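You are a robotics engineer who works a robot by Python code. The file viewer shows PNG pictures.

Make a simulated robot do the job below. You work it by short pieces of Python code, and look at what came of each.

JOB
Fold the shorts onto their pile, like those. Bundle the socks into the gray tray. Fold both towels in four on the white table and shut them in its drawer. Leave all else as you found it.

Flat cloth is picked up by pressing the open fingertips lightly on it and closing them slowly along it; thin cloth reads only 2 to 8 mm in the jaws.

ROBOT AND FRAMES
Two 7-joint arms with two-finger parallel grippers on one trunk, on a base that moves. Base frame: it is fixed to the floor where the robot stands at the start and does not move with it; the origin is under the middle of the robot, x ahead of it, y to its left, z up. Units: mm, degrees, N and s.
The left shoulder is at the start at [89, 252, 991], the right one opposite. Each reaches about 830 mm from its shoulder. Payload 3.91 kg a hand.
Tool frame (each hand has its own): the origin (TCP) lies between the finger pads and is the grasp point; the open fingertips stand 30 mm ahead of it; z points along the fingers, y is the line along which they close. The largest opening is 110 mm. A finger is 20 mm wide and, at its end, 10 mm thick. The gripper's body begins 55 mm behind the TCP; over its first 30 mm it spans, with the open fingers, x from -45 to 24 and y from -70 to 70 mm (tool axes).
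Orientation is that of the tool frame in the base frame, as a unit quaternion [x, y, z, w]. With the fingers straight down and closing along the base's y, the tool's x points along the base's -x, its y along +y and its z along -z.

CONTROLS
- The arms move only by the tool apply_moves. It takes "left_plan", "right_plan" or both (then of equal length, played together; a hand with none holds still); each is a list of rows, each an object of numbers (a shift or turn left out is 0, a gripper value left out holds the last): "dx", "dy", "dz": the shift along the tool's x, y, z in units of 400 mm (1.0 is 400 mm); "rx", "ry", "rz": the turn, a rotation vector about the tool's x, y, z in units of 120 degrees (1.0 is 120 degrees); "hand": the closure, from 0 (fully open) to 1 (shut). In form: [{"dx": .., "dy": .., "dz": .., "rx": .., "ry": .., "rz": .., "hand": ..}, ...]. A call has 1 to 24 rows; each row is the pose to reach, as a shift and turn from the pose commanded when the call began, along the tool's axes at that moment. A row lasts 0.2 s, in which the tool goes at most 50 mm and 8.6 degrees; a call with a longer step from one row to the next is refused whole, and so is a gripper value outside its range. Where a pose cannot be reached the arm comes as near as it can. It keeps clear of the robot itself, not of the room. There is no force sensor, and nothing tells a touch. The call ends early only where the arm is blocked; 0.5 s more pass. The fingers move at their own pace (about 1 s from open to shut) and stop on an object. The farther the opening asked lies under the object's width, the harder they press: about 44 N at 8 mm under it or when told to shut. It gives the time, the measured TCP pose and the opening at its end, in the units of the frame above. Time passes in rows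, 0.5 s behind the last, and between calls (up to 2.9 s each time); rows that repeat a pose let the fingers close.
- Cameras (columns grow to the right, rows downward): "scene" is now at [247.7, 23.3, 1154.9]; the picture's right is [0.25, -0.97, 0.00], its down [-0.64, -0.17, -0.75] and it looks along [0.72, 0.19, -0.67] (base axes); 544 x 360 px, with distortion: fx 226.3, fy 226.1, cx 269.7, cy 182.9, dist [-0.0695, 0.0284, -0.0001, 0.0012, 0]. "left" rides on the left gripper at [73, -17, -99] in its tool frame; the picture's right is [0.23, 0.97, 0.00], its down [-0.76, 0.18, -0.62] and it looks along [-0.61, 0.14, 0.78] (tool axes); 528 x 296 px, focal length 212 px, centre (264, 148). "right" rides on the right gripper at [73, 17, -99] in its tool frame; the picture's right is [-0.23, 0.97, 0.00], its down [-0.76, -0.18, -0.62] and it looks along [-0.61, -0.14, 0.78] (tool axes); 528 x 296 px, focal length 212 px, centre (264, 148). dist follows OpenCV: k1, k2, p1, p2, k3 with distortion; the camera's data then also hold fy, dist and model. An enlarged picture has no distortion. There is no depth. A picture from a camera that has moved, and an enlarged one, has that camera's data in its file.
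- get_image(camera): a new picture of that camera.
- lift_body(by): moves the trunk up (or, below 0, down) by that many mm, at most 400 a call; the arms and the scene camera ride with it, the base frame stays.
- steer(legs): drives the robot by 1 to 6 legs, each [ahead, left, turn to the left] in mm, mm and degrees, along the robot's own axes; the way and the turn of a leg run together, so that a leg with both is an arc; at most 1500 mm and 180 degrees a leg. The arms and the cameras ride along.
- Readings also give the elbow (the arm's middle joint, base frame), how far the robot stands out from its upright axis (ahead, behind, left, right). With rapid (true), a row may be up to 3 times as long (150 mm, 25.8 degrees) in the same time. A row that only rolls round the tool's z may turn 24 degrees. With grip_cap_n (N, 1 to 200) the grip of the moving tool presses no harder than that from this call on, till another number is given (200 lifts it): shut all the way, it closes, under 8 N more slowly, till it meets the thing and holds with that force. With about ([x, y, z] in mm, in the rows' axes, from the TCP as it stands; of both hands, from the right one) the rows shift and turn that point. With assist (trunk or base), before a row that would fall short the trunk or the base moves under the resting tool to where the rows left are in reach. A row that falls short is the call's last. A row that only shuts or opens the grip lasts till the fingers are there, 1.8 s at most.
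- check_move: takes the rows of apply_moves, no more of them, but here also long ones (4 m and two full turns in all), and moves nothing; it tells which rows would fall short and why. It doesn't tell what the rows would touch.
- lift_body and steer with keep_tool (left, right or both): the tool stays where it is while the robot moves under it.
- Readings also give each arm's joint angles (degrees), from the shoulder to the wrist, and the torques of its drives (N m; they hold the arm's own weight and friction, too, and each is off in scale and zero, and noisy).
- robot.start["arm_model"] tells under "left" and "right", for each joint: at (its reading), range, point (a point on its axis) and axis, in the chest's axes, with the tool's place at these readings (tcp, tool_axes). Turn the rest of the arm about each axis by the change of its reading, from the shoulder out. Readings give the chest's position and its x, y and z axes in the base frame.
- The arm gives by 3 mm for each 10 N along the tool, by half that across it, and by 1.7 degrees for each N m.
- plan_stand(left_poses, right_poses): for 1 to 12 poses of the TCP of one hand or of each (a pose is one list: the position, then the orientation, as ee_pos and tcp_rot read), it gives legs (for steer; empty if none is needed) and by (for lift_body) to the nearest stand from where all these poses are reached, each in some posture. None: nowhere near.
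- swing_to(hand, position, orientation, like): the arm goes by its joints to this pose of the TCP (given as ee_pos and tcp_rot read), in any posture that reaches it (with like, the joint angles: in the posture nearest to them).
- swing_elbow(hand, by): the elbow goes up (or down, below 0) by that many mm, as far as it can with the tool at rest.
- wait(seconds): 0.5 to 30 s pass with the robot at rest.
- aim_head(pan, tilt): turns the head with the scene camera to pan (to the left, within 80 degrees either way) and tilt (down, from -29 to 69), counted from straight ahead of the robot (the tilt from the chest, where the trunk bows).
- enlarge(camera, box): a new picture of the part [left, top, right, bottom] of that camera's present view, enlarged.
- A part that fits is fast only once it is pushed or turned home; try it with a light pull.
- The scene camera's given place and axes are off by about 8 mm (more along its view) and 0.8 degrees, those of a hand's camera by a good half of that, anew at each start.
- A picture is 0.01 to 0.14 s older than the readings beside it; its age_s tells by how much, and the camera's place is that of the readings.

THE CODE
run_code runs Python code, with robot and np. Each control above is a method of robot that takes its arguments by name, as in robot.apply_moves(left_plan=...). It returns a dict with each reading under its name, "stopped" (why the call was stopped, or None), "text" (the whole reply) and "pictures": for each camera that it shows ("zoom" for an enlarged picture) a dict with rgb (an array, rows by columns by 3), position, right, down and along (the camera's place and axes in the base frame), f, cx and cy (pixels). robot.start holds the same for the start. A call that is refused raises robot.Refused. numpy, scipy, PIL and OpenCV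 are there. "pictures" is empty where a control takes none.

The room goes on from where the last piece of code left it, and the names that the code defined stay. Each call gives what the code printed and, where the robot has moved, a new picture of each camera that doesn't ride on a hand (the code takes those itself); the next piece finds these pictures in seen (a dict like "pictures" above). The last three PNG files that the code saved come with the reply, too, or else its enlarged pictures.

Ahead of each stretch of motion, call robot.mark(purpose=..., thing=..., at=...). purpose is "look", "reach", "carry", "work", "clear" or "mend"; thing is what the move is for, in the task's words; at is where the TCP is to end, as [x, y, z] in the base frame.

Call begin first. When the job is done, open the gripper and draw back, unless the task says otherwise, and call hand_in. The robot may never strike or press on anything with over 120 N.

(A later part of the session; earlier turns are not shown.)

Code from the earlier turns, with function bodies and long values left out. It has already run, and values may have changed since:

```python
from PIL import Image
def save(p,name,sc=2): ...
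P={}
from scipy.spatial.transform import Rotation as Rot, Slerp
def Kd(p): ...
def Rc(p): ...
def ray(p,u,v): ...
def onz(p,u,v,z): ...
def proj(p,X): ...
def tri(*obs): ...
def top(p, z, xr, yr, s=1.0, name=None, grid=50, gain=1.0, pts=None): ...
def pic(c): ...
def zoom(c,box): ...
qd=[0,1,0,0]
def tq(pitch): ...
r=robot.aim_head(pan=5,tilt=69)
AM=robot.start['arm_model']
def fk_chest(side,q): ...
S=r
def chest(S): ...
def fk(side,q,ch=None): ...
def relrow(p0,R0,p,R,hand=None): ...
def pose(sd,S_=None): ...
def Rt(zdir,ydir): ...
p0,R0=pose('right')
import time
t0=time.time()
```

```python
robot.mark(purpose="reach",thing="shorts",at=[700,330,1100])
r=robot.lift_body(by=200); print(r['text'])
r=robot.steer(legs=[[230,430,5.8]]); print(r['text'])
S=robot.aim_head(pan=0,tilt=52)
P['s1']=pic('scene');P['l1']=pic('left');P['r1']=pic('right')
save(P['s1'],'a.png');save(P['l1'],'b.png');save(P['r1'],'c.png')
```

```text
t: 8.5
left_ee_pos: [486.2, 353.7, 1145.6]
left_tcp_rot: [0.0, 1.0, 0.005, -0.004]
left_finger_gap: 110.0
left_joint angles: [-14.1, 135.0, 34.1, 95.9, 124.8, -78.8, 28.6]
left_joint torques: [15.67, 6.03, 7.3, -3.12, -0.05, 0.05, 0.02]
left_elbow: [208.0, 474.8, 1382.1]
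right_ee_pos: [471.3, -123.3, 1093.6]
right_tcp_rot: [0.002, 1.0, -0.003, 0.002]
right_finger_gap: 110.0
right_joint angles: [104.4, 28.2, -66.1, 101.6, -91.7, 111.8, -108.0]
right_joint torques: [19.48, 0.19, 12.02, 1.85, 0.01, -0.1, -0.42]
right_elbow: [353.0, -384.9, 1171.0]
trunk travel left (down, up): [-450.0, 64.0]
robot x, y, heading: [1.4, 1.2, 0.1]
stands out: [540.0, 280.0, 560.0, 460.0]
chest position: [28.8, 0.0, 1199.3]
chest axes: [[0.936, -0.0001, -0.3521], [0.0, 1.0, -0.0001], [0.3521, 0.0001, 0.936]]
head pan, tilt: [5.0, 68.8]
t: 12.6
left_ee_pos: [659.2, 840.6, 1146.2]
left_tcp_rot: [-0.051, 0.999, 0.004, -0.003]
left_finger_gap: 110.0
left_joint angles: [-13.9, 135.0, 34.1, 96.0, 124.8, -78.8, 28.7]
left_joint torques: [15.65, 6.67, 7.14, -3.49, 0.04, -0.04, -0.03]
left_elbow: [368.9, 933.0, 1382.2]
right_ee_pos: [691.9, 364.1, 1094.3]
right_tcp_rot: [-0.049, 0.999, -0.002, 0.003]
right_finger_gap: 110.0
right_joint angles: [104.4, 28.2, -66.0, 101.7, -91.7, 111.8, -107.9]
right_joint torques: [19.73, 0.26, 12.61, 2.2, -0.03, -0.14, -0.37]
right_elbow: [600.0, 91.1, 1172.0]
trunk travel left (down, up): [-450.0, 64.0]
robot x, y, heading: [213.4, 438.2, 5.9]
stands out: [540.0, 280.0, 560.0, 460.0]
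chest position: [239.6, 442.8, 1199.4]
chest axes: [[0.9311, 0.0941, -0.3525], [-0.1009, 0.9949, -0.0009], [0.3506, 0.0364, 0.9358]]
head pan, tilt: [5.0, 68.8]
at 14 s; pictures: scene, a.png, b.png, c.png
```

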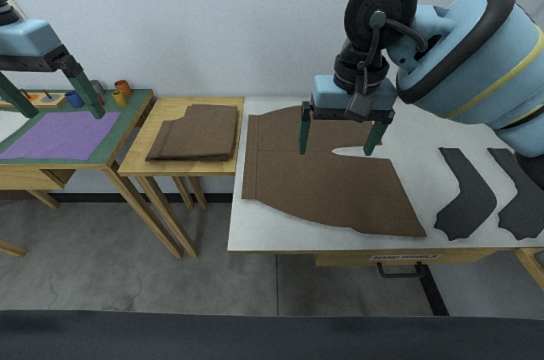

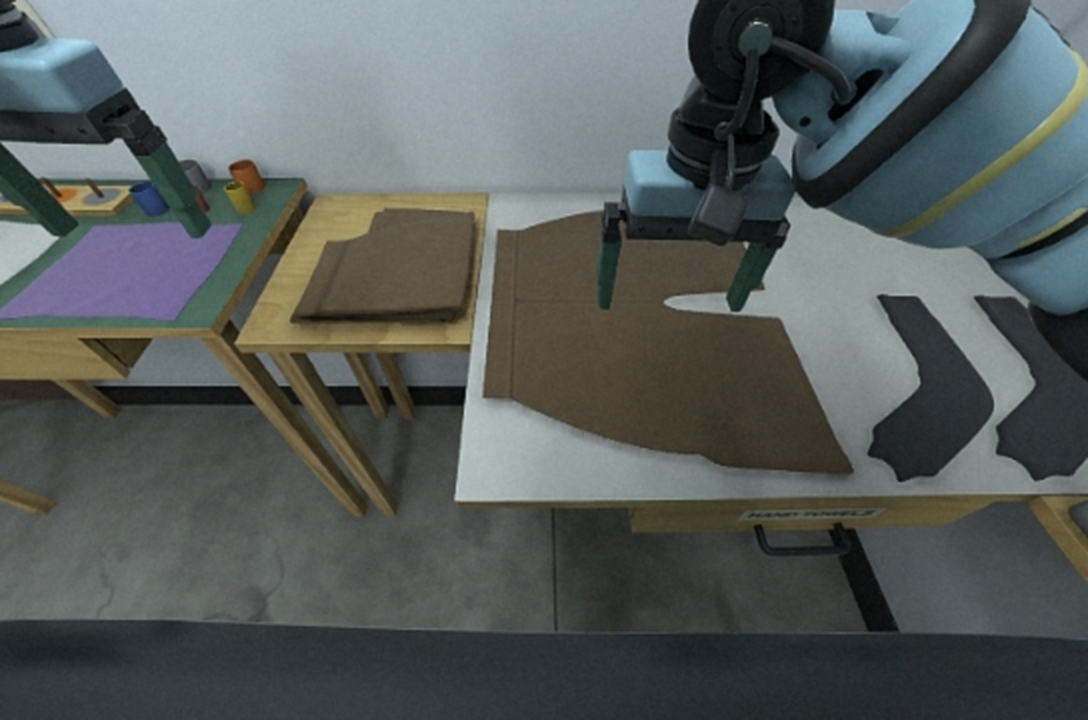

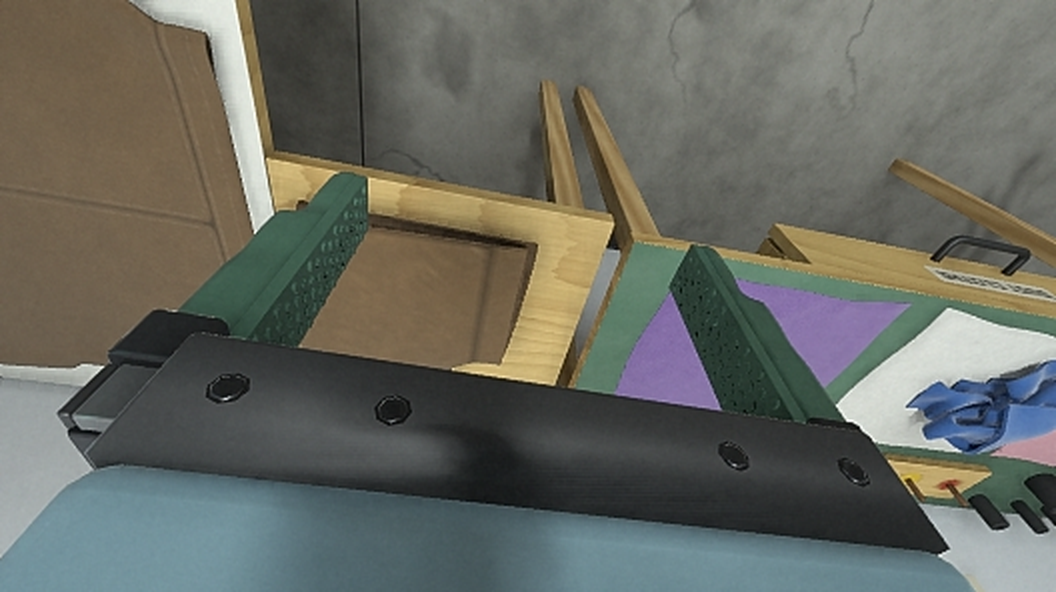

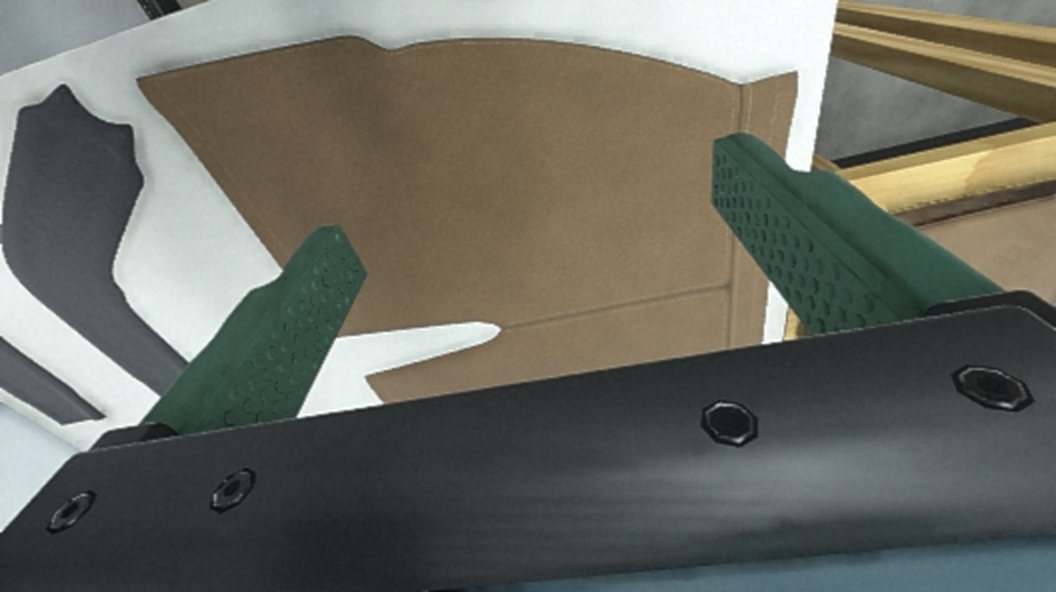

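```python
from scipy.optimize import least_squares
P['z_pile']=zoom('scene',[125,85,265,178]); save(P['z_pile'],'a.png',2)
OBS={
'A':{'s0':(188,320),'sL':(546,370),'s1':(455,500),'l0':(797,322)},
'B':{'s0':(587,340),'sL':(953,570),'sD':(513,50),'s1':(852,472),'l0':(80,304),'r1':(137,78),'sR':(60,497)},
'C':{'s0':(489,221),'sL':(841,374),'s1':(664,301),'r1':(501,330)},
'D':{'s0':(596,237),'sL':(991,440),'s1':(779,318)},
'E':{'s0':(599,219),'sL':(1001,417),'s1':(764,289),'r1':(366,376)},
'F':{'s0':(603,168),'sL':(1020,353)},
'G':{'s1':(483,397),'r1':(797,71),'l1':(207,35),'sL':(620,342)},
'H':{'s1':(498,229),'sL':(731,292),'s0':(378,171)},
'I':{'s0':(616,331),'sL':(1005,581),'sR':(99,456),'sD':(546,35),'s1':(868,453),'r1':(132,126),'l0':(57,325)},
'J':{'s0':(636,352),'sR':(140,461),'sD':(571,57),'s1':(900,480),'r1':(63,84),'l0':(50,362)},
'K':{'s1':(236,343),'l1':(614,214)},
'L':{'s0':(386,411),'sL':(664,521),'sD':(305,178),'s1':(633,532),'l0':(484,212)},
'M':{'s0':(290,476),'sD':(238,287),'s1':(390,515),'sL':(538,520),'l0':(712,207),'l1':(546,80)},
'N':{'s0':(262,472),'sD':(205,289),'s1':(358,517),'l0':(745,209),'l1':(581,87)},
'O':{'s0':(716,231),'s1':(877,295),'r1':(195,395)},
'Q':{'s1':(513,398),'r1':(742,85),'l1':(156,24)},
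'R':{'s1':(515,299),'r1':(731,286),'l1':(213,227)},
'T':{'s0':(825,241),'s1':(975,297),'sR':(170,282),'r1':(106,419)},
'U':{'sD':(810,325),'sR':(501,522),'s0':(905,677)},
'V':{'s1':(470,346),'l1':(268,150)},
}
del OBS['O']['r1']
def corr(p,c):
    q=dict(p); R=Rc(p); R2=R@Rot.from_rotvec(c[:3],degrees=True).as_matrix()
    q['position']=np.array(p['position'])+R@c[3:6]; q['right'],q['down'],q['along']=R2.T; return q
names=list(OBS)
X0=np.array([tri(*[(P[k],u/2-.25,v/2-.25) for k,(u,v) in OBS[n].items()])[0] for n in names])
ci={'s':0,'l':1,'r':2}
def res(x,verbose=False):
    C=x[:18].reshape(3,6);X=x[18:].reshape(-1,3);out=[]
    Q={k:corr(P[k],C[ci[k[0]]]) for k in ['s0','sL','sR','sD','s1','l0','r0','l1','r1']}
    for n,Xi in zip(names,X):
        for k,(u,v) in OBS[n].items():
            e=proj(Q[k],Xi)[0]-np.array([u/2-.25,v/2-.25]); out+=list(e/0.6)
            if verbose and np.abs(e).max()>1.2: print(n,k,e)
    out+=list(C[0]/np.array([.5,.5,.5,4,4,7]))+list(C[1]/np.array([.35,.35,.35,3,3,4]))+list(C[2]/np.array([.35,.35,.35,3,3,4]))
    out+=[X[names.index('M')][2]/3,X[names.index('N')][2]/3]
    zs=[X[names.index(n)][2] for n in 'BCDEFGHIJOQRT']; out+=list((np.array(zs)-np.mean(zs))/1.5)
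    return np.array(out)
sol=least_squares(res,np.r_[np.zeros(18),X0.ravel()],loss='soft_l1')
res(sol.x,True); CAL=sol.x[:18].reshape(3,6); print(np.round(CAL,2).tolist())
for n,X in zip(names,sol.x[18:].reshape(-1,3)): print(n,X)
```

```text
B l0 [ 1.3 -0.2]
G sL [-0.2  1.5]
H s1 [-1.4  0. ]
J l0 [-32.6 -38.7]
K s1 [-0.7  2.4]
M sL [-1.7 -1. ]
T sR [ 56.8 -18.5]
U sD [1.5 0.2]
[[0.66, 0.01, -0.85, 2.68, 7.8, 5.34], [-0.27, -0.16, 0.13, -5.59, 1.35, -7.43], [0.21, 0.55, 0.5, 1.25, 0.9, 21.33]]
A [573.7 573.8 817.7]
B [663.3  73.4 822.8]
C [954.2 301.1 822.5]
D [938.3 111.  822.7]
E [1011.4  118.7  822.7]
F [1299.1  156.2  823. ]
G [724.6 566.4 823.3]
H [1121.4  619.9  824.3]
I [694.5  43.9 820.4]
J [659.9  16.4 822.1]
K [769.7 973.6 822. ]
L [605.5 334.2 686.1]
M [814.4 946.   -0.2]
N [ 798.9 1042.5    0.3]
O [1021.6  -81.   823.2]
Q [729.1 526.6 822.7]
R [927.2 550.2 823.4]
T [1040.  -257.9  823.9]
U [ 386.9 -189.2  812.9]
V [819.4 607.4 814.4]
at 14 s; pictures: a.png
```

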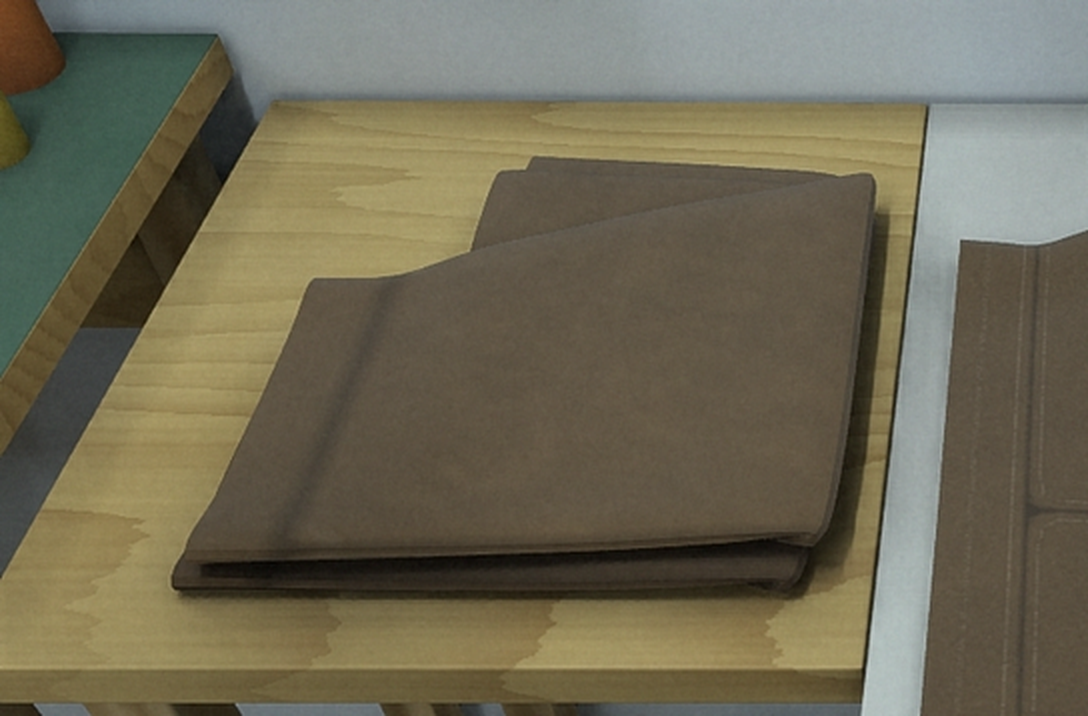

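```python
OBS['J'].pop('l0',None);OBS['T'].pop('sR',None)
def shiftcam(p,b,c0):
    q=dict(p);Rz=Rot.from_euler('z',b[2],degrees=True).as_matrix(); c0=np.array([c0[0],c0[1],0])
    q['position']=Rz@(np.array(p['position'])-c0)+c0+np.array([b[0],b[1],0])
    for k in ['right','down','along']: q[k]=Rz@np.array(p[k])
    return q
def res(x,verbose=False):
    C=x[:18].reshape(3,6);b=x[18:21];X=x[21:].reshape(-1,3);out=[]
    Q={k:corr(P[k],C[ci[k[0]]]) for k in ['s0','sL','sR','sD','s1','l0','r0','l1','r1']}
    for k in ['s0','sL','sR','sD','l0','r0']: Q[k]=shiftcam(Q[k],b,(0,0))
    for n,Xi in zip(names,X):
        for k,(u,v) in OBS[n].items():
            e=proj(Q[k],Xi)[0]-np.array([u/2-.25,v/2-.25]); out+=list(e/0.6)
            if verbose and np.abs(e).max()>1.0: print(n,k,e)
    out+=list(C[0]/np.array([.5,.5,.5,4,4,7]))+list(C[1]/np.array([.35,.35,.35,3,3,4]))+list(C[2]/np.array([.35,.35,.35,3,3,4]))
    out+=list(b/np.array([15,15,1]))
    out+=[X[names.index('M')][2]/3,X[names.index('N')][2]/3]
    zs=[X[names.index(n)][2] for n in 'BCDEFGHIJOQRT']; out+=list((np.array(zs)-np.mean(zs))/1.5)
    return np.array(out)
sol=least_squares(res,np.r_[np.zeros(21),X0.ravel()],loss='soft_l1')
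res(sol.x,True); CAL=sol.x[:18].reshape(3,6); print(np.round(CAL,2).tolist(),sol.x[18:21],sol.cost)
for n,X in zip(names,sol.x[21:].reshape(-1,3)): print(n,X)
def cs(p): return corr(p,CAL[0])
def cl(p): return corr(p,CAL[1])
def cr(p): return corr(p,CAL[2])
top(cs(P['s1']),822,(500,1400),(-400,1100),0.7,'a.png',gain=1.3)
save(zoom('scene',[220,85,440,255]),'b.png',2)
```

```text
B sR [-0.4 -1.2]
G sL [-0.3  1.3]
H s1 [-1.4  0. ]
K s1 [-0.8  2.4]
M sL [-1.7 -0.8]
N l0 [ 1.1 -0.1]
U sD [1.2 0.2]
U sR [0.1 1.1]
[[0.67, 0.14, -0.79, 2.59, 8.46, 5.17], [-0.23, -0.25, 0.14, -6.46, 1.46, -6.84], [0.25, 0.32, 0.59, 1.61, 0.91, 20.79]] [-0.2  0.   0. ] 47.423537805926856
A [573.6 572.7 817.3]
B [661.9  72.7 823.4]
C [953.1 299.6 822.9]
D [936.6 109.6 823.2]
E [1009.7  117.2  823.2]
F [1296.9  154.2  823.4]
G [724.5 565.4 823.7]
H [1120.3  617.4  824.7]
I [693.   43.2 820.7]
J [657.4  15.3 823. ]
K [770.4 972.2 821.5]
L [605.1 333.2 685.9]
M [814.6 943.5  -0.3]
N [ 799.1 1039.7    0. ]
O [1019.5  -82.4  823.8]
Q [729.  525.7 823.2]
R [927.  548.8 823.5]
T [1039.  -261.9  824.3]
U [ 385.1 -188.3  814.6]
V [819.7 606.  814.1]
at 14 s; pictures: a.png, b.png
```

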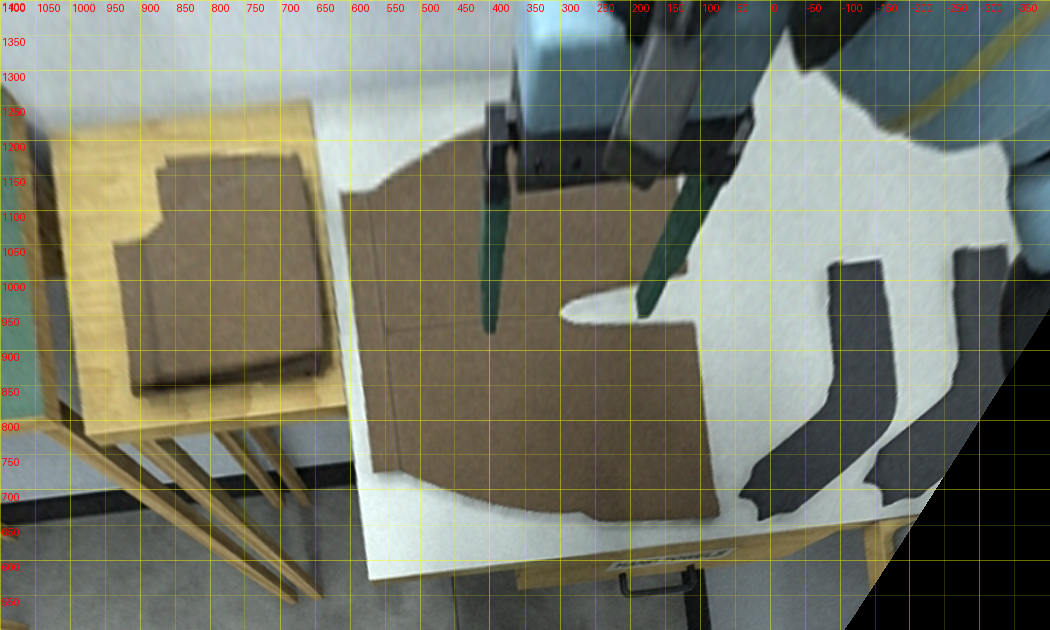

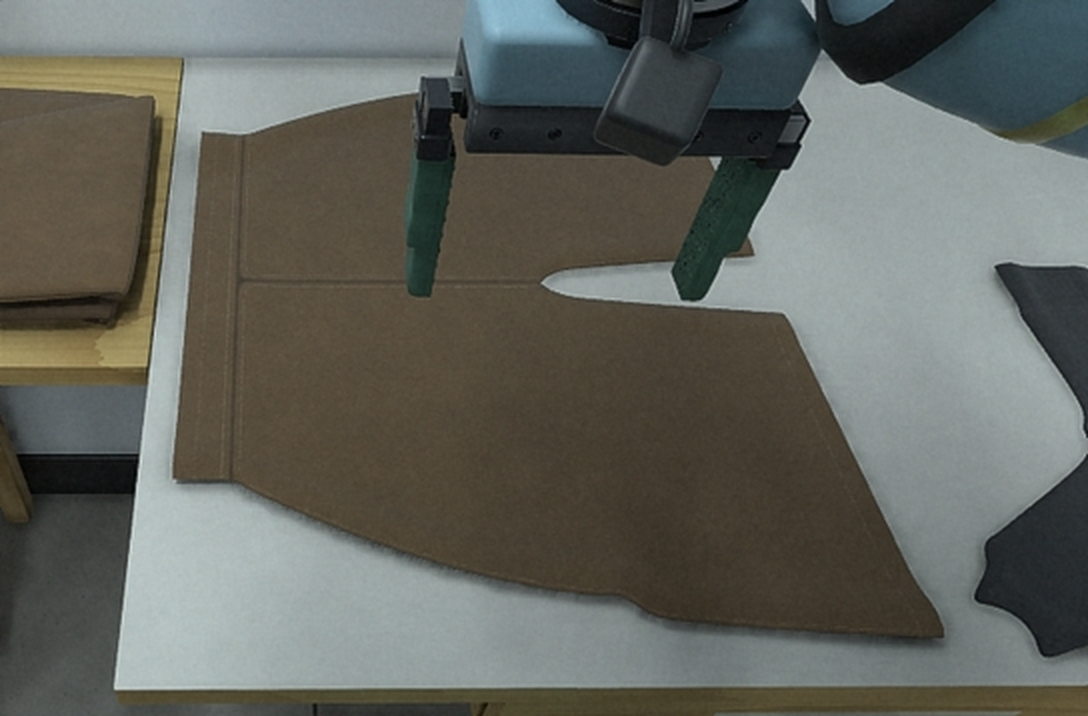

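```python
TH=7.0; RZ=Rot.from_euler('z',TH,degrees=True).as_matrix()
def W(p): return RZ@np.array(p,float)        # room -> base
def U(p): return RZ.T@np.array(p,float)      # base -> room
def roomcam(p):
    q=dict(p)
    for k in ['position','right','down','along']: q[k]=U(p[k])
    return q
def cam(c,box=None):
    p=pic(c) if box is None else zoom(c,box)
    return roomcam(corr(p,CAL[ci[c[0]]]))
RD=Rot.from_quat([0,1,0,0]).as_matrix()
def ori(yaw=0,tilt=0,side=0,head=None):
    # room orientation: spin 'yaw' about vertical; then lean fingers forward (tilt, along the hand's own forward) and to its left (side)
    return Rot.from_euler('z',yaw,degrees=True).as_matrix()@Rot.from_euler('y',-tilt,degrees=True).as_matrix()@Rot.from_euler('x',side,degrees=True).as_matrix()@RD
def mpose(sd):
    p,R=pose(sd); return U(p),RZ.T@R
CMD={};HAND={'left':0.,'right':0.}
def sync():
    for sd in ['left','right']: CMD[sd]=mpose(sd)
def base():
    b=S['robot x, y, heading']; u=U([b[0],b[1],0]); return np.array([u[0],u[1],b[2]-TH])
def status():
    print('t',S['t'],'stopped',S['stopped'],'base',base(),'trunk',S['trunk travel left (down, up)'],'out',S['stands out'])
    for sd in ['left','right']:
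        p,R=mpose(sd); e=Rot.from_matrix(CMD[sd][1].T@R).magnitude()*57.3
        print(' ',sd,p,'err',p-CMD[sd][0],round(e,1),'gap',S[sd+'_finger_gap'],'q',S[sd+'_joint angles'],'elb',U(S[sd+'_elbow']),'tq',S[sd+'_joint torques'][:4])
def gap2h(g): return float(np.clip(1-g/110,0,1))
def path(keys,step=42,ang=7.5):
    # keys: list of dict(left=(p,R,gap),right=...,n=min rows); missing/None entries hold
    cur={sd:(CMD[sd][0].copy(),CMD[sd][1].copy(),HAND[sd]) for sd in CMD}; rows=[]
    for k in keys:
        nxt={};n=k.get('n',1)
        for sd in cur:
            t=k.get(sd) or (None,None,None); t=tuple(t)+(None,)*(3-len(t))
            p=cur[sd][0] if t[0] is None else np.array(t[0],float); R=cur[sd][1] if t[1] is None else t[1]; h=cur[sd][2] if t[2] is None else gap2h(t[2])
            nxt[sd]=(p,R,h)
            n=max(n,int(np.ceil(np.linalg.norm(p-cur[sd][0])/k.get('step',step)-1e-6)),int(np.ceil(Rot.from_matrix(cur[sd][1].T@R).magnitude()*57.3/ang-1e-6)))
        for i in range(1,n+1):
            f=i/n;row={}
            for sd in cur:
                a,b=cur[sd],nxt[sd]
                row[sd]=(a[0]+(b[0]-a[0])*f,a[1]@Rot.from_rotvec(Rot.from_matrix(a[1].T@b[1]).as_rotvec()*f).as_matrix(),a[2]+(b[2]-a[2])*f)
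            rows.append(row)
        cur=nxt
    return rows
def used(keys): return [sd for sd in ['left','right'] if any(k.get(sd) for k in keys)]
def check(keys,**kw):
    rows=path(keys,**kw); idx=list(range(len(rows))) if len(rows)<=24 else sorted(set(np.linspace(0,len(rows)-1,24).round().astype(int)))
    a={sd+'_plan':[relrow(*CMD[sd],*rows[i][sd]) for i in idx] for sd in used(keys)}
    t=robot.check_move(**a)['text']; print(len(rows),'rows:',t); return 'short' not in t
def go(keys,quiet=False,opts={},**kw):
    global S
    rows=path(keys,**kw); nc=int(np.ceil(len(rows)/24)); per=int(np.ceil(len(rows)/nc))
    for c in range(nc):
        ch=rows[c*per:(c+1)*per]
        a={sd+'_plan':[relrow(*CMD[sd],*r_[sd]) for r_ in ch] for sd in used(keys)}
        S=robot.apply_moves(**a,**opts)
        for sd in used(keys): CMD[sd]=ch[-1][sd][:2]; HAND[sd]=ch[-1][sd][2]
        if S['stopped']:
            status(); print(S['text'][:600]); sync(); return False
    if not quiet: status()
    return True
def mark(purpose,thing,at): robot.mark(purpose=purpose,thing=thing,at=[round(float(a),1) for a in W(at)])
def leg_to(u,v,h,b=None):
    b=base() if b is None else b
    d=Rot.from_euler('z',-b[2],degrees=True).as_matrix()[:2,:2]@np.array([u-b[0],v-b[1]]); t=np.radians(h-b[2])
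    if abs(t)>1e-3:
        A=np.array([[np.sin(t),-(1-np.cos(t))],[1-np.cos(t),np.sin(t)]])/t; d=np.linalg.solve(A,d)
    return [float(d[0]),float(d[1]),float(h-b[2])]
sync();status()
s1=roomcam(cs(P['s1'])); zp=roomcam(cs(P['z_pile']))
for n,X in zip(names,sol.x[21:].reshape(-1,3)): print(n,U(X),end='; ')
print()
for z in [835,850,860]:
    print(z,[onz(zp,u/2,v/2,z)[:2] for u,v in [(186,553),(313,280),(873,176),(828,530),(497,172),(530,157)]])
print('stand',[onz(zp,u/2,v/2,818)[:2] for u,v in [(272,102),(926,106),(864,668),(175,592),(800,598)]])
l1=roomcam(cl(P['l1']))
print(tri((zp,186/2,553/2),(l1,539/2,244/2)),tri((zp,313/2,280/2),(l1,500/2,363/2)))
top(s1,821,(550,1400),(-450,1000),0.72,'a.png',gain=1.3)
```

```text
t 13.8 stopped None base [265.1 408.5  -1.1] trunk [-450.0, 64.0] out [540.0, 280.0, 560.0, 460.0]
  left [ 755.7  752.5 1147. ] err [0. 0. 0.] 0.0 gap 110.0 q [-13.9, 135.0, 34.1, 96.0, 124.8, -78.8, 28.7] elb [ 479.8  880.2 1382.1] tq [15.06, 6.0, 7.06, -3.73]
  right [ 730.2  275.9 1094.8] err [0. 0. 0.] 0.0 gap 110.0 q [104.4, 28.3, -66.0, 101.7, -91.7, 111.8, -107.9] elb [ 606.6   17.3 1172. ] tq [20.55, 0.42, 12.09, 1.74]
A [639.1 498.6 817.3]; B [665.8  -8.5 823.4]; C [982.5 181.2 822.9]; D [943.   -5.4 823.2]; E [1016.5   -6.8  823.2]; F [1306.    -5.   823.4]; G [788.  472.9 823.7]; H [1187.2  476.2  824.7]; I [693.1 -41.6 820.7]; J [654.4 -64.9 823. ]; K [883.1 871.  821.5]; L [641.2 257.  685.9]; M [923.5 837.2  -0.3]; N [919.8 934.6   0. ]; O [1001.9 -206.   823.8]; Q [787.6 433.  823.2]; R [987.  431.7 823.5]; T [ 999.4 -386.6  824.3]; U [ 359.3 -233.8  814.6]; V [887.4 501.6 814.1]; 
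835 [array([944.2, 789.7]), array([1137. ,  790.7]), array([1229.7,  519.2]), array([957.8, 517.4]), array([1232.7,  720.2]), array([1247.1,  705.6])]
850 [array([928.9, 778.4]), array([1116.1,  779.4]), array([1206.1,  515.8]), array([942.2, 514.1]), array([1209. ,  710.9]), array([1222.9,  696.7])]
860 [array([918.8, 770.8]), array([1102.1,  771.8]), array([1190.3,  513.5]), array([931.7, 511.9]), array([1193.1,  704.7]), array([1206.8,  690.8])]
stand [array([1330.6,  875.5]), array([1328.4,  498. ]), array([892.7, 498.3]), array([937.6, 799.4]), array([933.4, 529.3])]
(array([937.9, 793.3, 832.9]), [7.5, 7.5]) (array([1125.2,  784.3,  843.5]), [0.0, 0.0])
at 14 s; pictures: a.png
```

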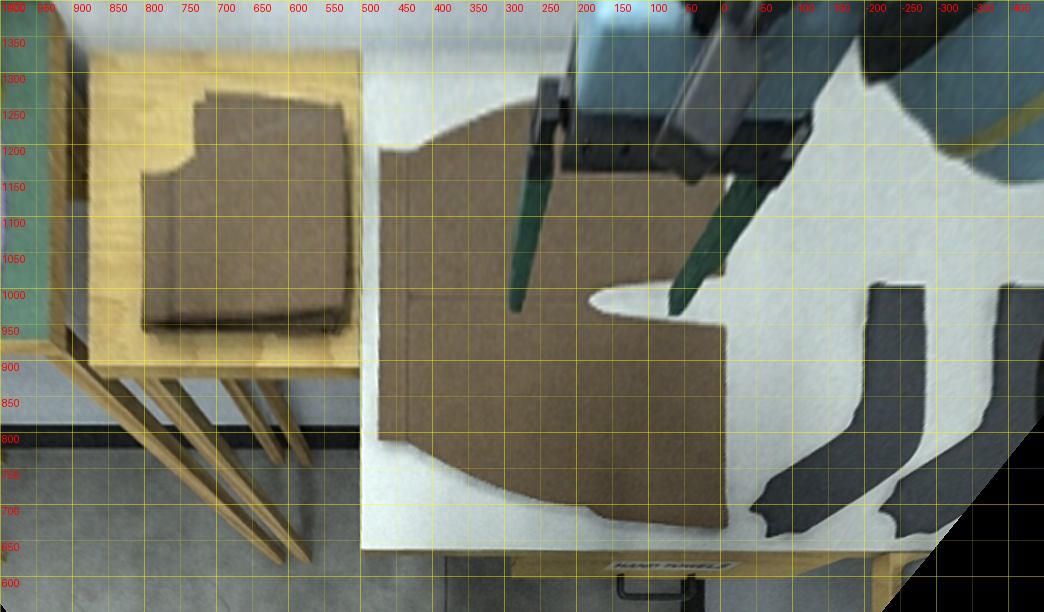

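```python
mark("reach","shorts",[680,22,900])
S=robot.lift_body(by=-100); sync()
print(S['chest position'],S['chest axes'])
S=robot.steer(legs=[leg_to(325,235,0)]); sync(); status()
print(S['chest position'],S['chest axes'],S['robot x, y, heading'])
def chest_rel(S):
    c,C=chest(S); b=S['robot x, y, heading']; Rb=Rot.from_euler('z',b[2],degrees=True).as_matrix()
    c=Rb.T@(c-np.array([b[0],b[1],0])); C=Rb.T@C; return c,np.degrees(np.arctan2(C[0,2],C[2,2]))
print(chest_rel(S))
b=base()
for z in [820,750,690,600,500]:
  for x in [150,125,100,75,50,25,0]:
    R=Rt([-1,0.3,-0.6 if z>650 else -1.5],[0,1,0])
    t=robot.check_move(right_plan=[relrow(*CMD['right'],[b[0]+x,b[1],z],R,1)])['text']
    print(z,x,'BODY' if 'body' in t else ('short' if 'short' in t else 'ok'),end=' | ')
  print()
```

```text
[266.2, 444.1, 1096.1] [[0.8551, 0.0867, -0.5112], [-0.1009, 0.9949, 0.0001], [0.5086, 0.0515, 0.8594]]
t 17.9 stopped None base [320.  238.1  -0.3] trunk [-350.0, 164.0] out [540.0, 310.0, 570.0, 460.0]
  left [ 807.8  588.3 1046.4] err [0. 0. 0.] 0.0 gap 110.0 q [0.0, 131.4, 34.3, 101.5, 123.4, -80.7, 31.6] elb [ 536.5  725.  1272.9] tq [14.17, 6.77, 7.18, -3.27]
  right [791.1 110.8 994.5] err [0. 0. 0.] 0.0 gap 110.0 q [112.1, 28.4, -61.8, 107.2, -90.7, 115.3, -103.2] elb [ 696.3 -153.1 1054.2] tq [19.86, -0.54, 11.98, 2.28]
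[345.4, 280.4, 1096.2] [[0.8534, 0.1016, -0.5112], [-0.1186, 0.9929, -0.0008], [0.5075, 0.0613, 0.8595]] [288.6, 275.3, 6.7]
(array([  57. ,   -1.6, 1096.2]), np.float64(30.741986605254205))
820 150 ok | 820 125 ok | 820 100 ok | 820 75 ok | 820 50 BODY | 820 25 BODY | 820 0 BODY | 
750 150 ok | 750 125 ok | 750 100 ok | 750 75 ok | 750 50 ok | 750 25 BODY | 750 0 BODY | 
690 150 ok | 690 125 ok | 690 100 ok | 690 75 ok | 690 50 ok | 690 25 ok | 690 0 ok | 
600 150 ok | 600 125 ok | 600 100 ok | 600 75 ok | 600 50 BODY | 600 25 BODY | 600 0 BODY | 
500 150 BODY | 500 125 BODY | 500 100 BODY | 500 75 BODY | 500 50 BODY | 500 25 BODY | 500 0 BODY |
at 18 s; pictures: scene
```

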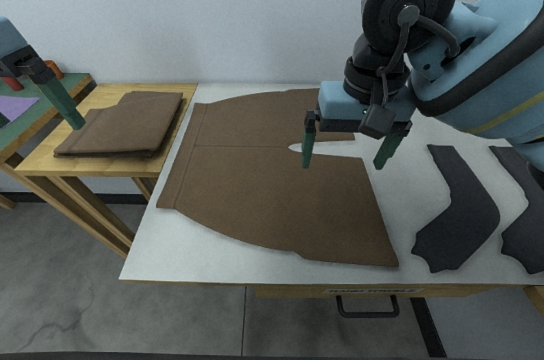

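```python
LIFT=np.array([[-250,90,760,46.],[0,71.8,1003,36.2],[100,57,1096.2,30.7],[200,27.5,1199.3,20.6],[264,0,1262,10]])
def chest_at(b,lift):
    x,z,pt=[np.interp(lift,LIFT[:,0],LIFT[:,i]) for i in (1,2,3)]
    Rb=Rot.from_euler('z',b[2],degrees=True).as_matrix()
    return np.array([b[0],b[1],0])+Rb@np.array([x,0,z]), Rb@Rot.from_euler('y',pt,degrees=True).as_matrix()
def chest_now():
    c,C=chest(S); return U(c),RZ.T@C
def ik(sd,p,R,q0,ch,iters=80,center=0.02):
    rg=np.array(AM[sd]['range']);q=np.array(q0,float);mid=rg.mean(1);hw=(rg[:,1]-rg[:,0])/2
    for it in range(iters):
        pp,RR,pts,axs=fk(sd,q,ch)
        e=np.r_[(np.array(p)-pp)/300,Rot.from_matrix(R@RR.T).as_rotvec()]
        J=np.vstack([np.cross(axs,pp-pts).T/300,axs.T])
        Ji=J.T@np.linalg.inv(J@J.T+2e-3*np.eye(6))
        g=-((q-mid)/hw)**5*center*10
        dq=Ji@e+(np.eye(7)-np.linalg.pinv(J)@J)@g*(it<iters-15)
        m=np.abs(dq).max()
        if m>0.3:dq*=0.3/m
        q=np.clip(q+np.degrees(dq),rg[:,0]+1,rg[:,1]-1)
    pp,RR,pts,axs=fk(sd,q,ch)
    return q,np.linalg.norm(np.array(p)-pp),Rot.from_matrix(R@RR.T).magnitude()*57.3,pts
def tip(p,R,d=30): return np.array(p,float)-d*R[:,2]
def tryik(sd,p,R,ch,q0=None):
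    q,e,a,pts=ik(sd,p,R,q0 if q0 is not None else S[sd+'_joint angles'],ch)
    print(sd,np.array(p),'err %.1f %.1f'%(e,a),'q',q.round(0),'elb',pts[3].round(0),'reach %.0f'%np.linalg.norm(pts[5]-pts[1])); return q
ch=chest_at((500,235,0),100)
for t in [10,20,30]:
    R=ori(tilt=t); tryik('left',tip([1175,445,828],R),R,ch); tryik('right',tip([1290,22,828],R),R,ch)
print('second grasp / lay')
for b in [(500,235,0),(500,300,-20),(500,400,-20),(500,500,-15)]:
    print(b); ch=chest_at(b,100)
    R=ori(tilt=20)
    tryik('left',tip([1265,210,818],R),R,ch); tryik('right',tip([1000,210,818],RD),RD,ch)
    tryik('left',tip([1215,520,850],R),R,ch); tryik('right',tip([950,520,850],RD),RD,ch)
    tryik('left',tip([1215,760,1080],R),R,ch); tryik('right',tip([950,760,1080],RD),RD,ch)
s2=cam('scene'); top(s2,821,(550,1400),(-450,1000),0.72,'a.png',gain=1.3)
```

```text
left [1169.8  445.   857.5] err 63.2 6.3 q [-55. 146.  75.  69.  91. -71.  42.] elb [ 866.  649. 1098.] reach 562
right [1284.8   22.   857.5] err 32.5 1.8 q [ 117.    1.  -88.    9.  -94.   75. -171.] elb [ 907.    7. 1063.] reach 643
left [1164.7  445.   856.2] err 23.3 2.4 q [-52. 146.  69.  80.  83. -61.  52.] elb [ 865.  650. 1113.] reach 529
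right [1279.7   22.   856.2] err 0.7 0.1 q [ 116.    2.  -94.   11.  -90.   65. -170.] elb [ 907.    3. 1059.] reach 643
left [1160.  445.  854.] err 1.7 0.2 q [-48. 146.  61.  89.  71. -52.  66.] elb [ 862.  651. 1129.] reach 497
right [1275.   22.  854.] err 0.0 0.0 q [ 117.   19.  -96.   47. -104.   56. -146.] elb [ 898.  -96. 1061.] reach 611
second grasp / lay
(500, 235, 0)
left [1254.7  210.   846.2] err 368.6 32.6 q [-62. 146.  84.  61.  72. -74.  64.] elb [ 866.  648. 1067.] reach 582
right [1000.  210.  848.] err 0.0 0.0 q [ 121.   16.  -98.   93.  -91.   82. -103.] elb [ 902.  -80. 1081.] reach 485
left [1204.7  520.   878.2] err 9.3 0.9 q [-50. 146.  65.  67.  94. -59.  35.] elb [ 863.  650. 1123.] reach 567
right [950. 520. 880.] err 159.8 14.3 q [ 119.  -22.  -91.   40.  -91.   89. -104.] elb [ 871.  135. 1077.] reach 622
left [1204.7  760.  1108.2] err 92.8 8.2 q [-39. 146.  77.   3. 103. -89. -23.] elb [ 851.  649. 1179.] reach 641
right [ 950.  760. 1110.] err 427.2 41.1 q [147. -21. -71.  20. -83.  96. -98.] elb [ 840.  127. 1229.] reach 641
(500, 300, -20)
left [1254.7  210.   846.2] err 188.3 16.5 q [-62. 146.  82.  58.  75. -72.  64.] elb [ 986.  563. 1070.] reach 589
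right [1000.  210.  848.] err 0.0 0.0 q [ 120.   -3.  -97.   74.  -89.   83. -123.] elb [ 810.  -31. 1076.] reach 547
left [1204.7  520.   878.2] err 0.0 0.0 q [-28. 123.  39.  93.  89. -54.  54.] elb [ 917.  702. 1170.] reach 485
right [950. 520. 880.] err 264.3 24.4 q [ 118.  -22.  -91.   44.  -91.   89. -110.] elb [ 815.   79. 1074.] reach 617
left [1204.7  760.  1108.2] err 0.0 0.0 q [  4. 113.  34.  62. 104. -84.   6.] elb [ 842.  762. 1206.] reach 580
right [ 950.  760. 1110.] err 598.3 40.9 q [ 169.  -22.  -67.    3.  -68.  105. -130.] elb [ 713.  114. 1316.] reach 641
(500, 400, -20)
left [1254.7  210.   846.2] err 319.2 27.8 q [-62. 146.  83.  54.  73. -75.  71.] elb [ 986.  663. 1069.] reach 598
right [1000.  210.  848.] err 0.0 0.0 q [ 120.   11.  -97.   82.  -90.   82. -129.] elb [ 784.   -7. 1078.] reach 524
left [1204.7  520.   878.2] err 0.0 0.0 q [-37. 134.  51.  91.  87. -58.  65.] elb [ 954.  742. 1164.] reach 493
right [950. 520. 880.] err 109.5 10.5 q [ 120.  -22.  -92.   56.  -90.   88. -111.] elb [ 815.  179. 1080.] reach 593
left [1204.7  760.  1108.2] err 0.0 0.0 q [  1. 117.  38.  75. 104. -82.  22.] elb [ 851.  847. 1220.] reach 545
right [ 950.  760. 1110.] err 456.0 42.4 q [ 162.  -22.  -80.   14.  -59.  100. -118.] elb [ 743.  205. 1286.] reach 643
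(500, 500, -15)
left [1254.7  210.   846.2] err 493.2 43.7 q [-62. 146.  84.  55.  71. -80.  82.] elb [ 961.  804. 1067.] reach 596
right [1000.  210.  848.] err 0.0 0.0 q [ 119.   31.  -96.   90.  -91.   83. -136.] elb [ 760.   20. 1075.] reach 497
left [1204.7  520.   878.2] err 57.1 5.7 q [-53. 146.  75.  76.  79. -70.  66.] elb [ 960.  805. 1108.] reach 541
right [950. 520. 880.] err 0.0 0.0 q [ 124.   -9.  -96.   81.  -86.   84. -105.] elb [ 840.  233. 1101.] reach 526
left [1204.7  760.  1108.2] err 0.0 0.0 q [-17. 130.  57.  76. 103. -82.  34.] elb [ 875.  909. 1231.] reach 543
right [ 950.  760. 1110.] err 264.6 25.4 q [ 155.  -22.  -85.   28.  -61.  100. -116.] elb [ 782.  321. 1256.] reach 636
at 18 s; pictures: a.png
```

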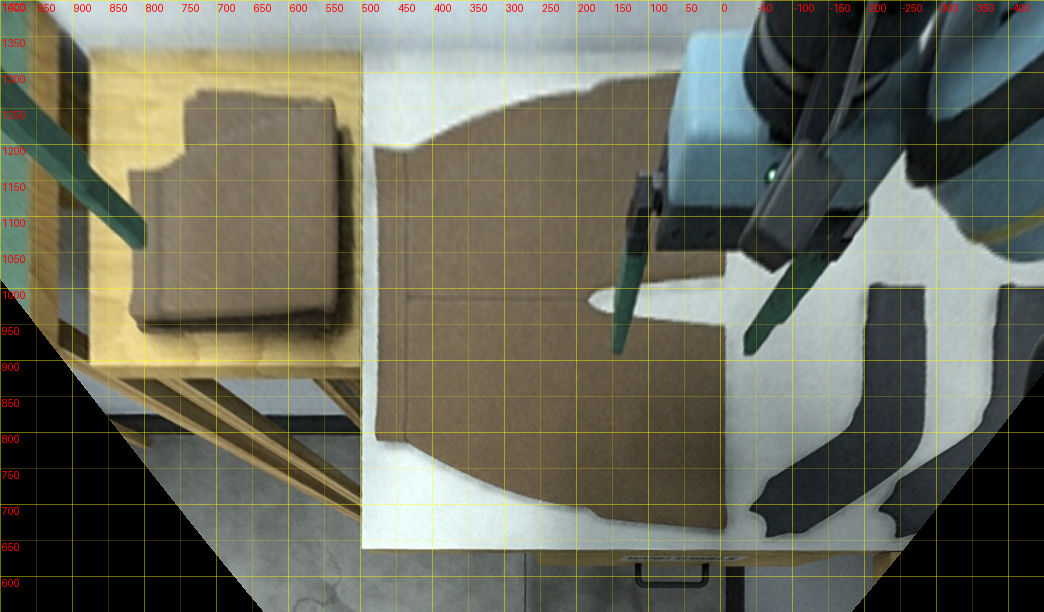

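```python
qr=S['right_joint angles']
print(fk_chest('right',qr)[0],fk_chest('left',qr)[0]); print(fk_chest('right',qr)[1].round(2)*100,fk_chest('left',qr)[1].round(2)*100)
QN={'left':[120,30,-90,90,-90,90,-110],'right':[120,30,-90,90,-90,90,-110]}
def margin(sd,q):
    rg=np.array(AM[sd]['range']); return np.min(np.minimum(q-rg[:,0],rg[:,1]-q))
def evalstand(b,lift,targets,verbose=False):
    ch=chest_at(b,lift); worst=1e9
    for sd,p,R in targets:
        q,e,a,pts=ik(sd,p,R,QN[sd],ch,iters=45)
        m=margin(sd,q)-e-3*a
        m=min(m,(640-np.linalg.norm(pts[5]-pts[1]))/1.5)
        if verbose: print('  ',sd,np.array(p),'err %.1f %.1f'%(e,a),'q',q.round(0),'elb',pts[3].round(0),'m %.0f'%m)
        worst=min(worst,m)
    return worst
R20=ori(tilt=25)
evalstand((325,238,0),100,[('left',[797,443,848],RD),('right',[679,22,848],RD)],True)
evalstand((510,238,0),100,[('left',tip([1175,445,828],R20),R20),('right',tip([1290,22,828],R20),R20)],True)
t0=time.time()
for nm,T,vs in [('grasp',[('left',tip([1262,210,818],R20),R20),('right',[1000,210,848],RD)],[200,300,400,500]),
             ('lay',[('left',tip([1215,520,850],R20),R20),('right',[950,520,880],RD),('left',tip([1215,790,1090],ori(tilt=35)),ori(tilt=35)),('right',[950,790,1120],RD)],[600,700,800,900,1000])]:
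    for h in [-15,-30,-45,-60]:
        print(nm,h,[(v,round(evalstand((480,v,h),100,T))) for v in vs])
print(time.time()-t0)
```

```text
[ 408.3 -123.7  124.4] [408.3 123.6 124.5]
[[-86.   0.  51.]
 [  0. 100.  -0.]
 [-51.  -0. -86.]] [[-86.  -0.  51.]
 [ -0. 100.   0.]
 [-51.   0. -86.]]
   left [797 443 848] err 0.0 0.0 q [ 118.   47.  -95.  113.  -95.   85. -113.] elb [ 649.  712. 1070.] m 30
   right [679  22 848] err 0.0 0.0 q [115.  57. -94. 138. -99.  86. -98.] elb [ 604. -277. 1062.] m 6
   left [1162.3  445.   855.2] err 0.0 0.0 q [ 118.   37.  -96.   88. -113.   68. -123.] elb [ 869.  664. 1069.] m 47
   right [1277.3   22.   855.2] err 0.0 0.0 q [ 117.   18.  -94.   44. -101.   61. -150.] elb [ 910.  -86. 1061.] m 16
grasp -15 [(200, 9), (300, 1), (400, -51), (500, -140)]
grasp -30 [(200, -192), (300, -1), (400, 10), (500, -47)]
grasp -45 [(200, -377), (300, -287), (400, -187), (500, -167)]
grasp -60 [(200, -510), (300, -431), (400, -333), (500, -474)]
lay -15 [(600, -225), (700, -76), (800, -127), (900, -254), (1000, -371)]
lay -30 [(600, -441), (700, -249), (800, -105), (900, -78), (1000, -162)]
lay -45 [(600, -507), (700, -396), (800, -284), (900, -178), (1000, -90)]
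lay -60 [(600, -568), (700, -478), (800, -400), (900, -369), (1000, -227)]
1.165095567703247
at 18 s; pictures: none, as the robot has not moved
```

```python
def ft(sd,p,**k):
    R=ori(**k); return (sd,tip(p,R),R)
t0=time.time()
for far,near,sg in [('left','right',1),('right','left',-1)]:
  for nm,T,vs in [('grasp',[ft(far,[1262,210,818],tilt=25),ft(near,[1000,210,818],tilt=5)],range(0,500,50)),
             ('lay',[ft(far,[1215,520,850],tilt=25),ft(near,[950,520,850],tilt=10),ft(far,[1215,780,1100],tilt=40),ft(near,[950,780,1100],tilt=30)],range(450,900,50))]:
    for h in [10*sg,0,-10*sg,-20*sg]:
        print(far,nm,h,[(v,round(evalstand((530,v,h),100,T))) for v in vs])
print(time.time()-t0)
```

```text
left grasp 10 [(0, 13), (50, 12), (100, 5), (150, -12), (200, -109), (250, -166), (300, -226), (350, -263), (400, -335), (450, -405)]
left grasp 0 [(0, -37), (50, 9), (100, 18), (150, 26), (200, 15), (250, 0), (300, -99), (350, -158), (400, -218), (450, -278)]
left grasp -10 [(0, -204), (50, -84), (100, 4), (150, 13), (200, 22), (250, 30), (300, 14), (350, -2), (400, -91), (450, -151)]
left grasp -20 [(0, -328), (50, -230), (100, -125), (150, -12), (200, 9), (250, 17), (300, 25), (350, 26), (400, 5), (450, -21)]
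left lay 10 [(450, -173), (500, -44), (550, -17), (600, -212), (650, -332), (700, -387), (750, -378), (800, -433), (850, -504)]
left lay 0 [(450, -283), (500, -170), (550, -53), (600, 6), (650, -79), (700, -254), (750, -193), (800, -289), (850, -375)]
left lay -10 [(450, -366), (500, -267), (550, -163), (600, -56), (650, 5), (700, 5), (750, -136), (800, -195), (850, -255)]
left lay -20 [(450, -429), (500, -340), (550, -248), (600, -153), (650, -55), (700, 5), (750, 12), (800, -71), (850, -129)]
right grasp -10 [(0, -363), (50, -289), (100, -301), (150, -189), (200, -131), (250, -80), (300, 2), (350, 10), (400, 15), (450, 7)]
right grasp 0 [(0, -242), (50, -182), (100, -123), (150, -54), (200, 9), (250, 22), (300, 21), (350, 12), (400, 3), (450, -122)]
right grasp 10 [(0, -116), (50, -51), (100, 7), (150, 24), (200, 25), (250, 17), (300, 8), (350, -32), (400, -157), (450, -272)]
right grasp 20 [(0, -2), (50, 18), (100, 28), (150, 20), (200, 12), (250, 4), (300, -80), (350, -189), (400, -290), (450, -384)]
right lay -10 [(450, -454), (500, -391), (550, -348), (600, -379), (650, -283), (700, -109), (750, 6), (800, -15), (850, -153)]
right lay 0 [(450, -348), (500, -270), (550, -214), (600, -241), (650, 1), (700, 6), (750, -54), (800, -175), (850, -292)]
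right lay 10 [(450, -242), (500, -144), (550, -119), (600, 9), (650, 3), (700, -83), (750, -193), (800, -299), (850, -399)]
right lay 20 [(450, -114), (500, -101), (550, 9), (600, -1), (650, -106), (700, -209), (750, -306), (800, -398), (850, -487)]
4.93216609954834
at 18 s; pictures: none, as the robot has not moved
```

```python
ch=chest_now()
pL=np.array([798,443,990.]);
qL,e,a,_=ik('left',pL,RD,QN['left'],ch); print(qL,e,a)
q0=np.array(S['left_joint angles'])
for f in np.linspace(0,1,11):
    p,R,pts,_=fk('left',q0+(qL-q0)*f,ch); print(round(f,1),p,R[:,2]*100,pts[3])
check([dict(left=([798,443,848],RD,50),right=([679,22,848],RD,50))])
```

```text
[ 134.3   46.1  -90.5  110.1  -78.    95.5 -115.3] 3.410605131648481e-13 6.222104910454717e-14
0.0 [ 808.   588.4 1046.9] [  -0.7    0.7 -100. ] [ 536.1  726.3 1273. ]
0.1 [ 858.3  688.1 1077.9] [ 44.9  10.6 -88.7] [ 479.   761.5 1258.7]
0.2 [ 884.   762.3 1115.2] [ 76.8  16.8 -61.8] [ 435.1  789.3 1224.9]
0.3 [ 896.1  790.2 1144.2] [ 94.8  11.5 -29.7] [ 410.8  808.8 1178.4]
0.4 [ 902.8  763.4 1160.8] [99.7 -8.2 -0.6] [ 409.3  819.3 1128.3]
0.5 [ 900.5  686.5 1164.8] [ 89.9 -39.5  18.9] [ 430.   820.5 1084.1]
0.6 [ 879.2  579.8 1152.3] [ 64.1 -73.7  21.7] [ 468.6  812.6 1054.1]
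0.7 [ 837.8  476.2 1116.3] [ 27.4 -96.2   2. ] [ 517.8  796.2 1044.4]
0.8 [ 794.6  411.  1058.3] [ -5.3 -92.5 -37.6] [ 568.7  772.3 1057.5]
0.9 [ 777.6  403.3 1002.4] [-16.3 -57.2 -80.4] [ 612.3  742.  1092.3]
1.0 [798. 443. 990.] [  -0.    0. -100.] [ 641.   706.5 1144.6]
6 rows: every row is in reach
at 18 s; pictures: scene
```

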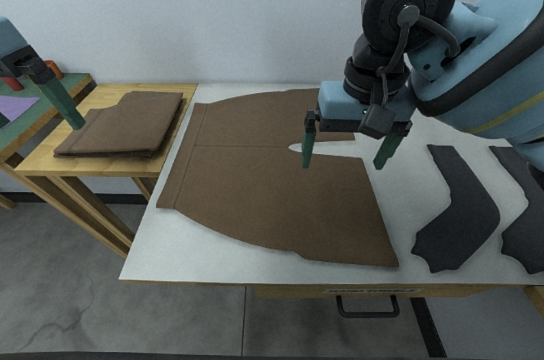

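```python
def swing(sd,p,R,like=None):
    global S
    kw={} if like is None else dict(like=[float(x) for x in like])
    S=robot.swing_to(hand=sd,position=[float(x) for x in W(p)],orientation=[float(x) for x in Rot.from_matrix(RZ@R).as_quat()],**kw)
    if S['stopped']: sync()
    else: CMD[sd]=(np.array(p,float),R)
    status()
mark("reach","shorts",[799,440,848])
try:
    swing('left',[799,445,960],RD,[128,46,-92,111,-82,92,-114])
except robot.Refused as e: print('REFUSED',e)
```

```text
t 24.7 stopped None base [320.1 237.7  -0.3] trunk [-350.0, 164.0] out [530.0, 310.0, 540.0, 460.0]
  left [799.  444.6 959.7] err [ 0.  -0.4 -0.3] 0.3 gap 110.0 q [127.6, 47.0, -87.5, 111.3, -82.8, 95.3, -114.9] elb [ 643.2  708.8 1117.7] tq [16.36, -0.61, 8.19, -0.66]
  right [791.2 109.4 994.4] err [ 0.1 -1.4 -0.1] 0.1 gap 110.0 q [112.0, 28.4, -61.8, 107.2, -90.8, 115.3, -103.2] elb [ 696.3 -153.1 1054.2] tq [19.66, 0.34, 11.97, 2.39]
at 25 s; pictures: scene
```

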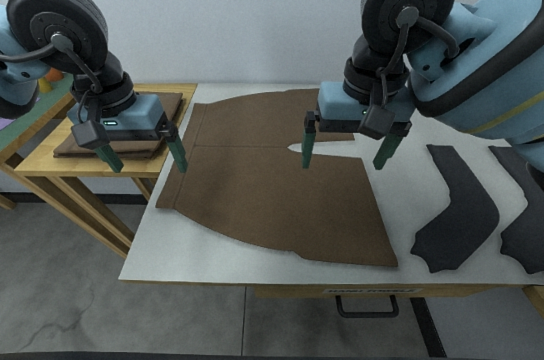

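```python
mark("reach","shorts",[801,435,848])
go([dict(left=([801,435,872],RD,50),right=([681,30,872],RD,50),n=6)])
l=cam('left');r_=cam('right');s=cam('scene')
save(l,'a.png');save(r_,'b.png')
zl=cam('scene',[120,140,240,230]);zr=cam('scene',[340,200,460,290])
Image.fromarray(np.hstack([zl['rgb'],zr['rgb']])).save('c.png')
```

```text
t 26.5 stopped None base [320.1 237.7  -0.3] trunk [-350.0, 164.0] out [530.0, 310.0, 530.0, 570.0]
  left [801.3 434.4 872.1] err [ 0.3 -0.6  0.1] 0.3 gap 50.5 q [119.2, 45.6, -92.0, 111.4, -92.0, 87.5, -113.9] elb [ 650.4  702.9 1077.2] tq [16.78, -0.3, 8.53, 0.92]
  right [680.9  28.6 872.1] err [-0.1 -1.4  0.1] 0.2 gap 50.0 q [108.2, 54.2, -81.2, 136.9, -96.0, 94.4, -98.2] elb [ 607.6 -269.9 1042.1] tq [14.65, 1.55, 11.03, 2.03]
at 27 s; pictures: scene, a.png, b.png, c.png
```

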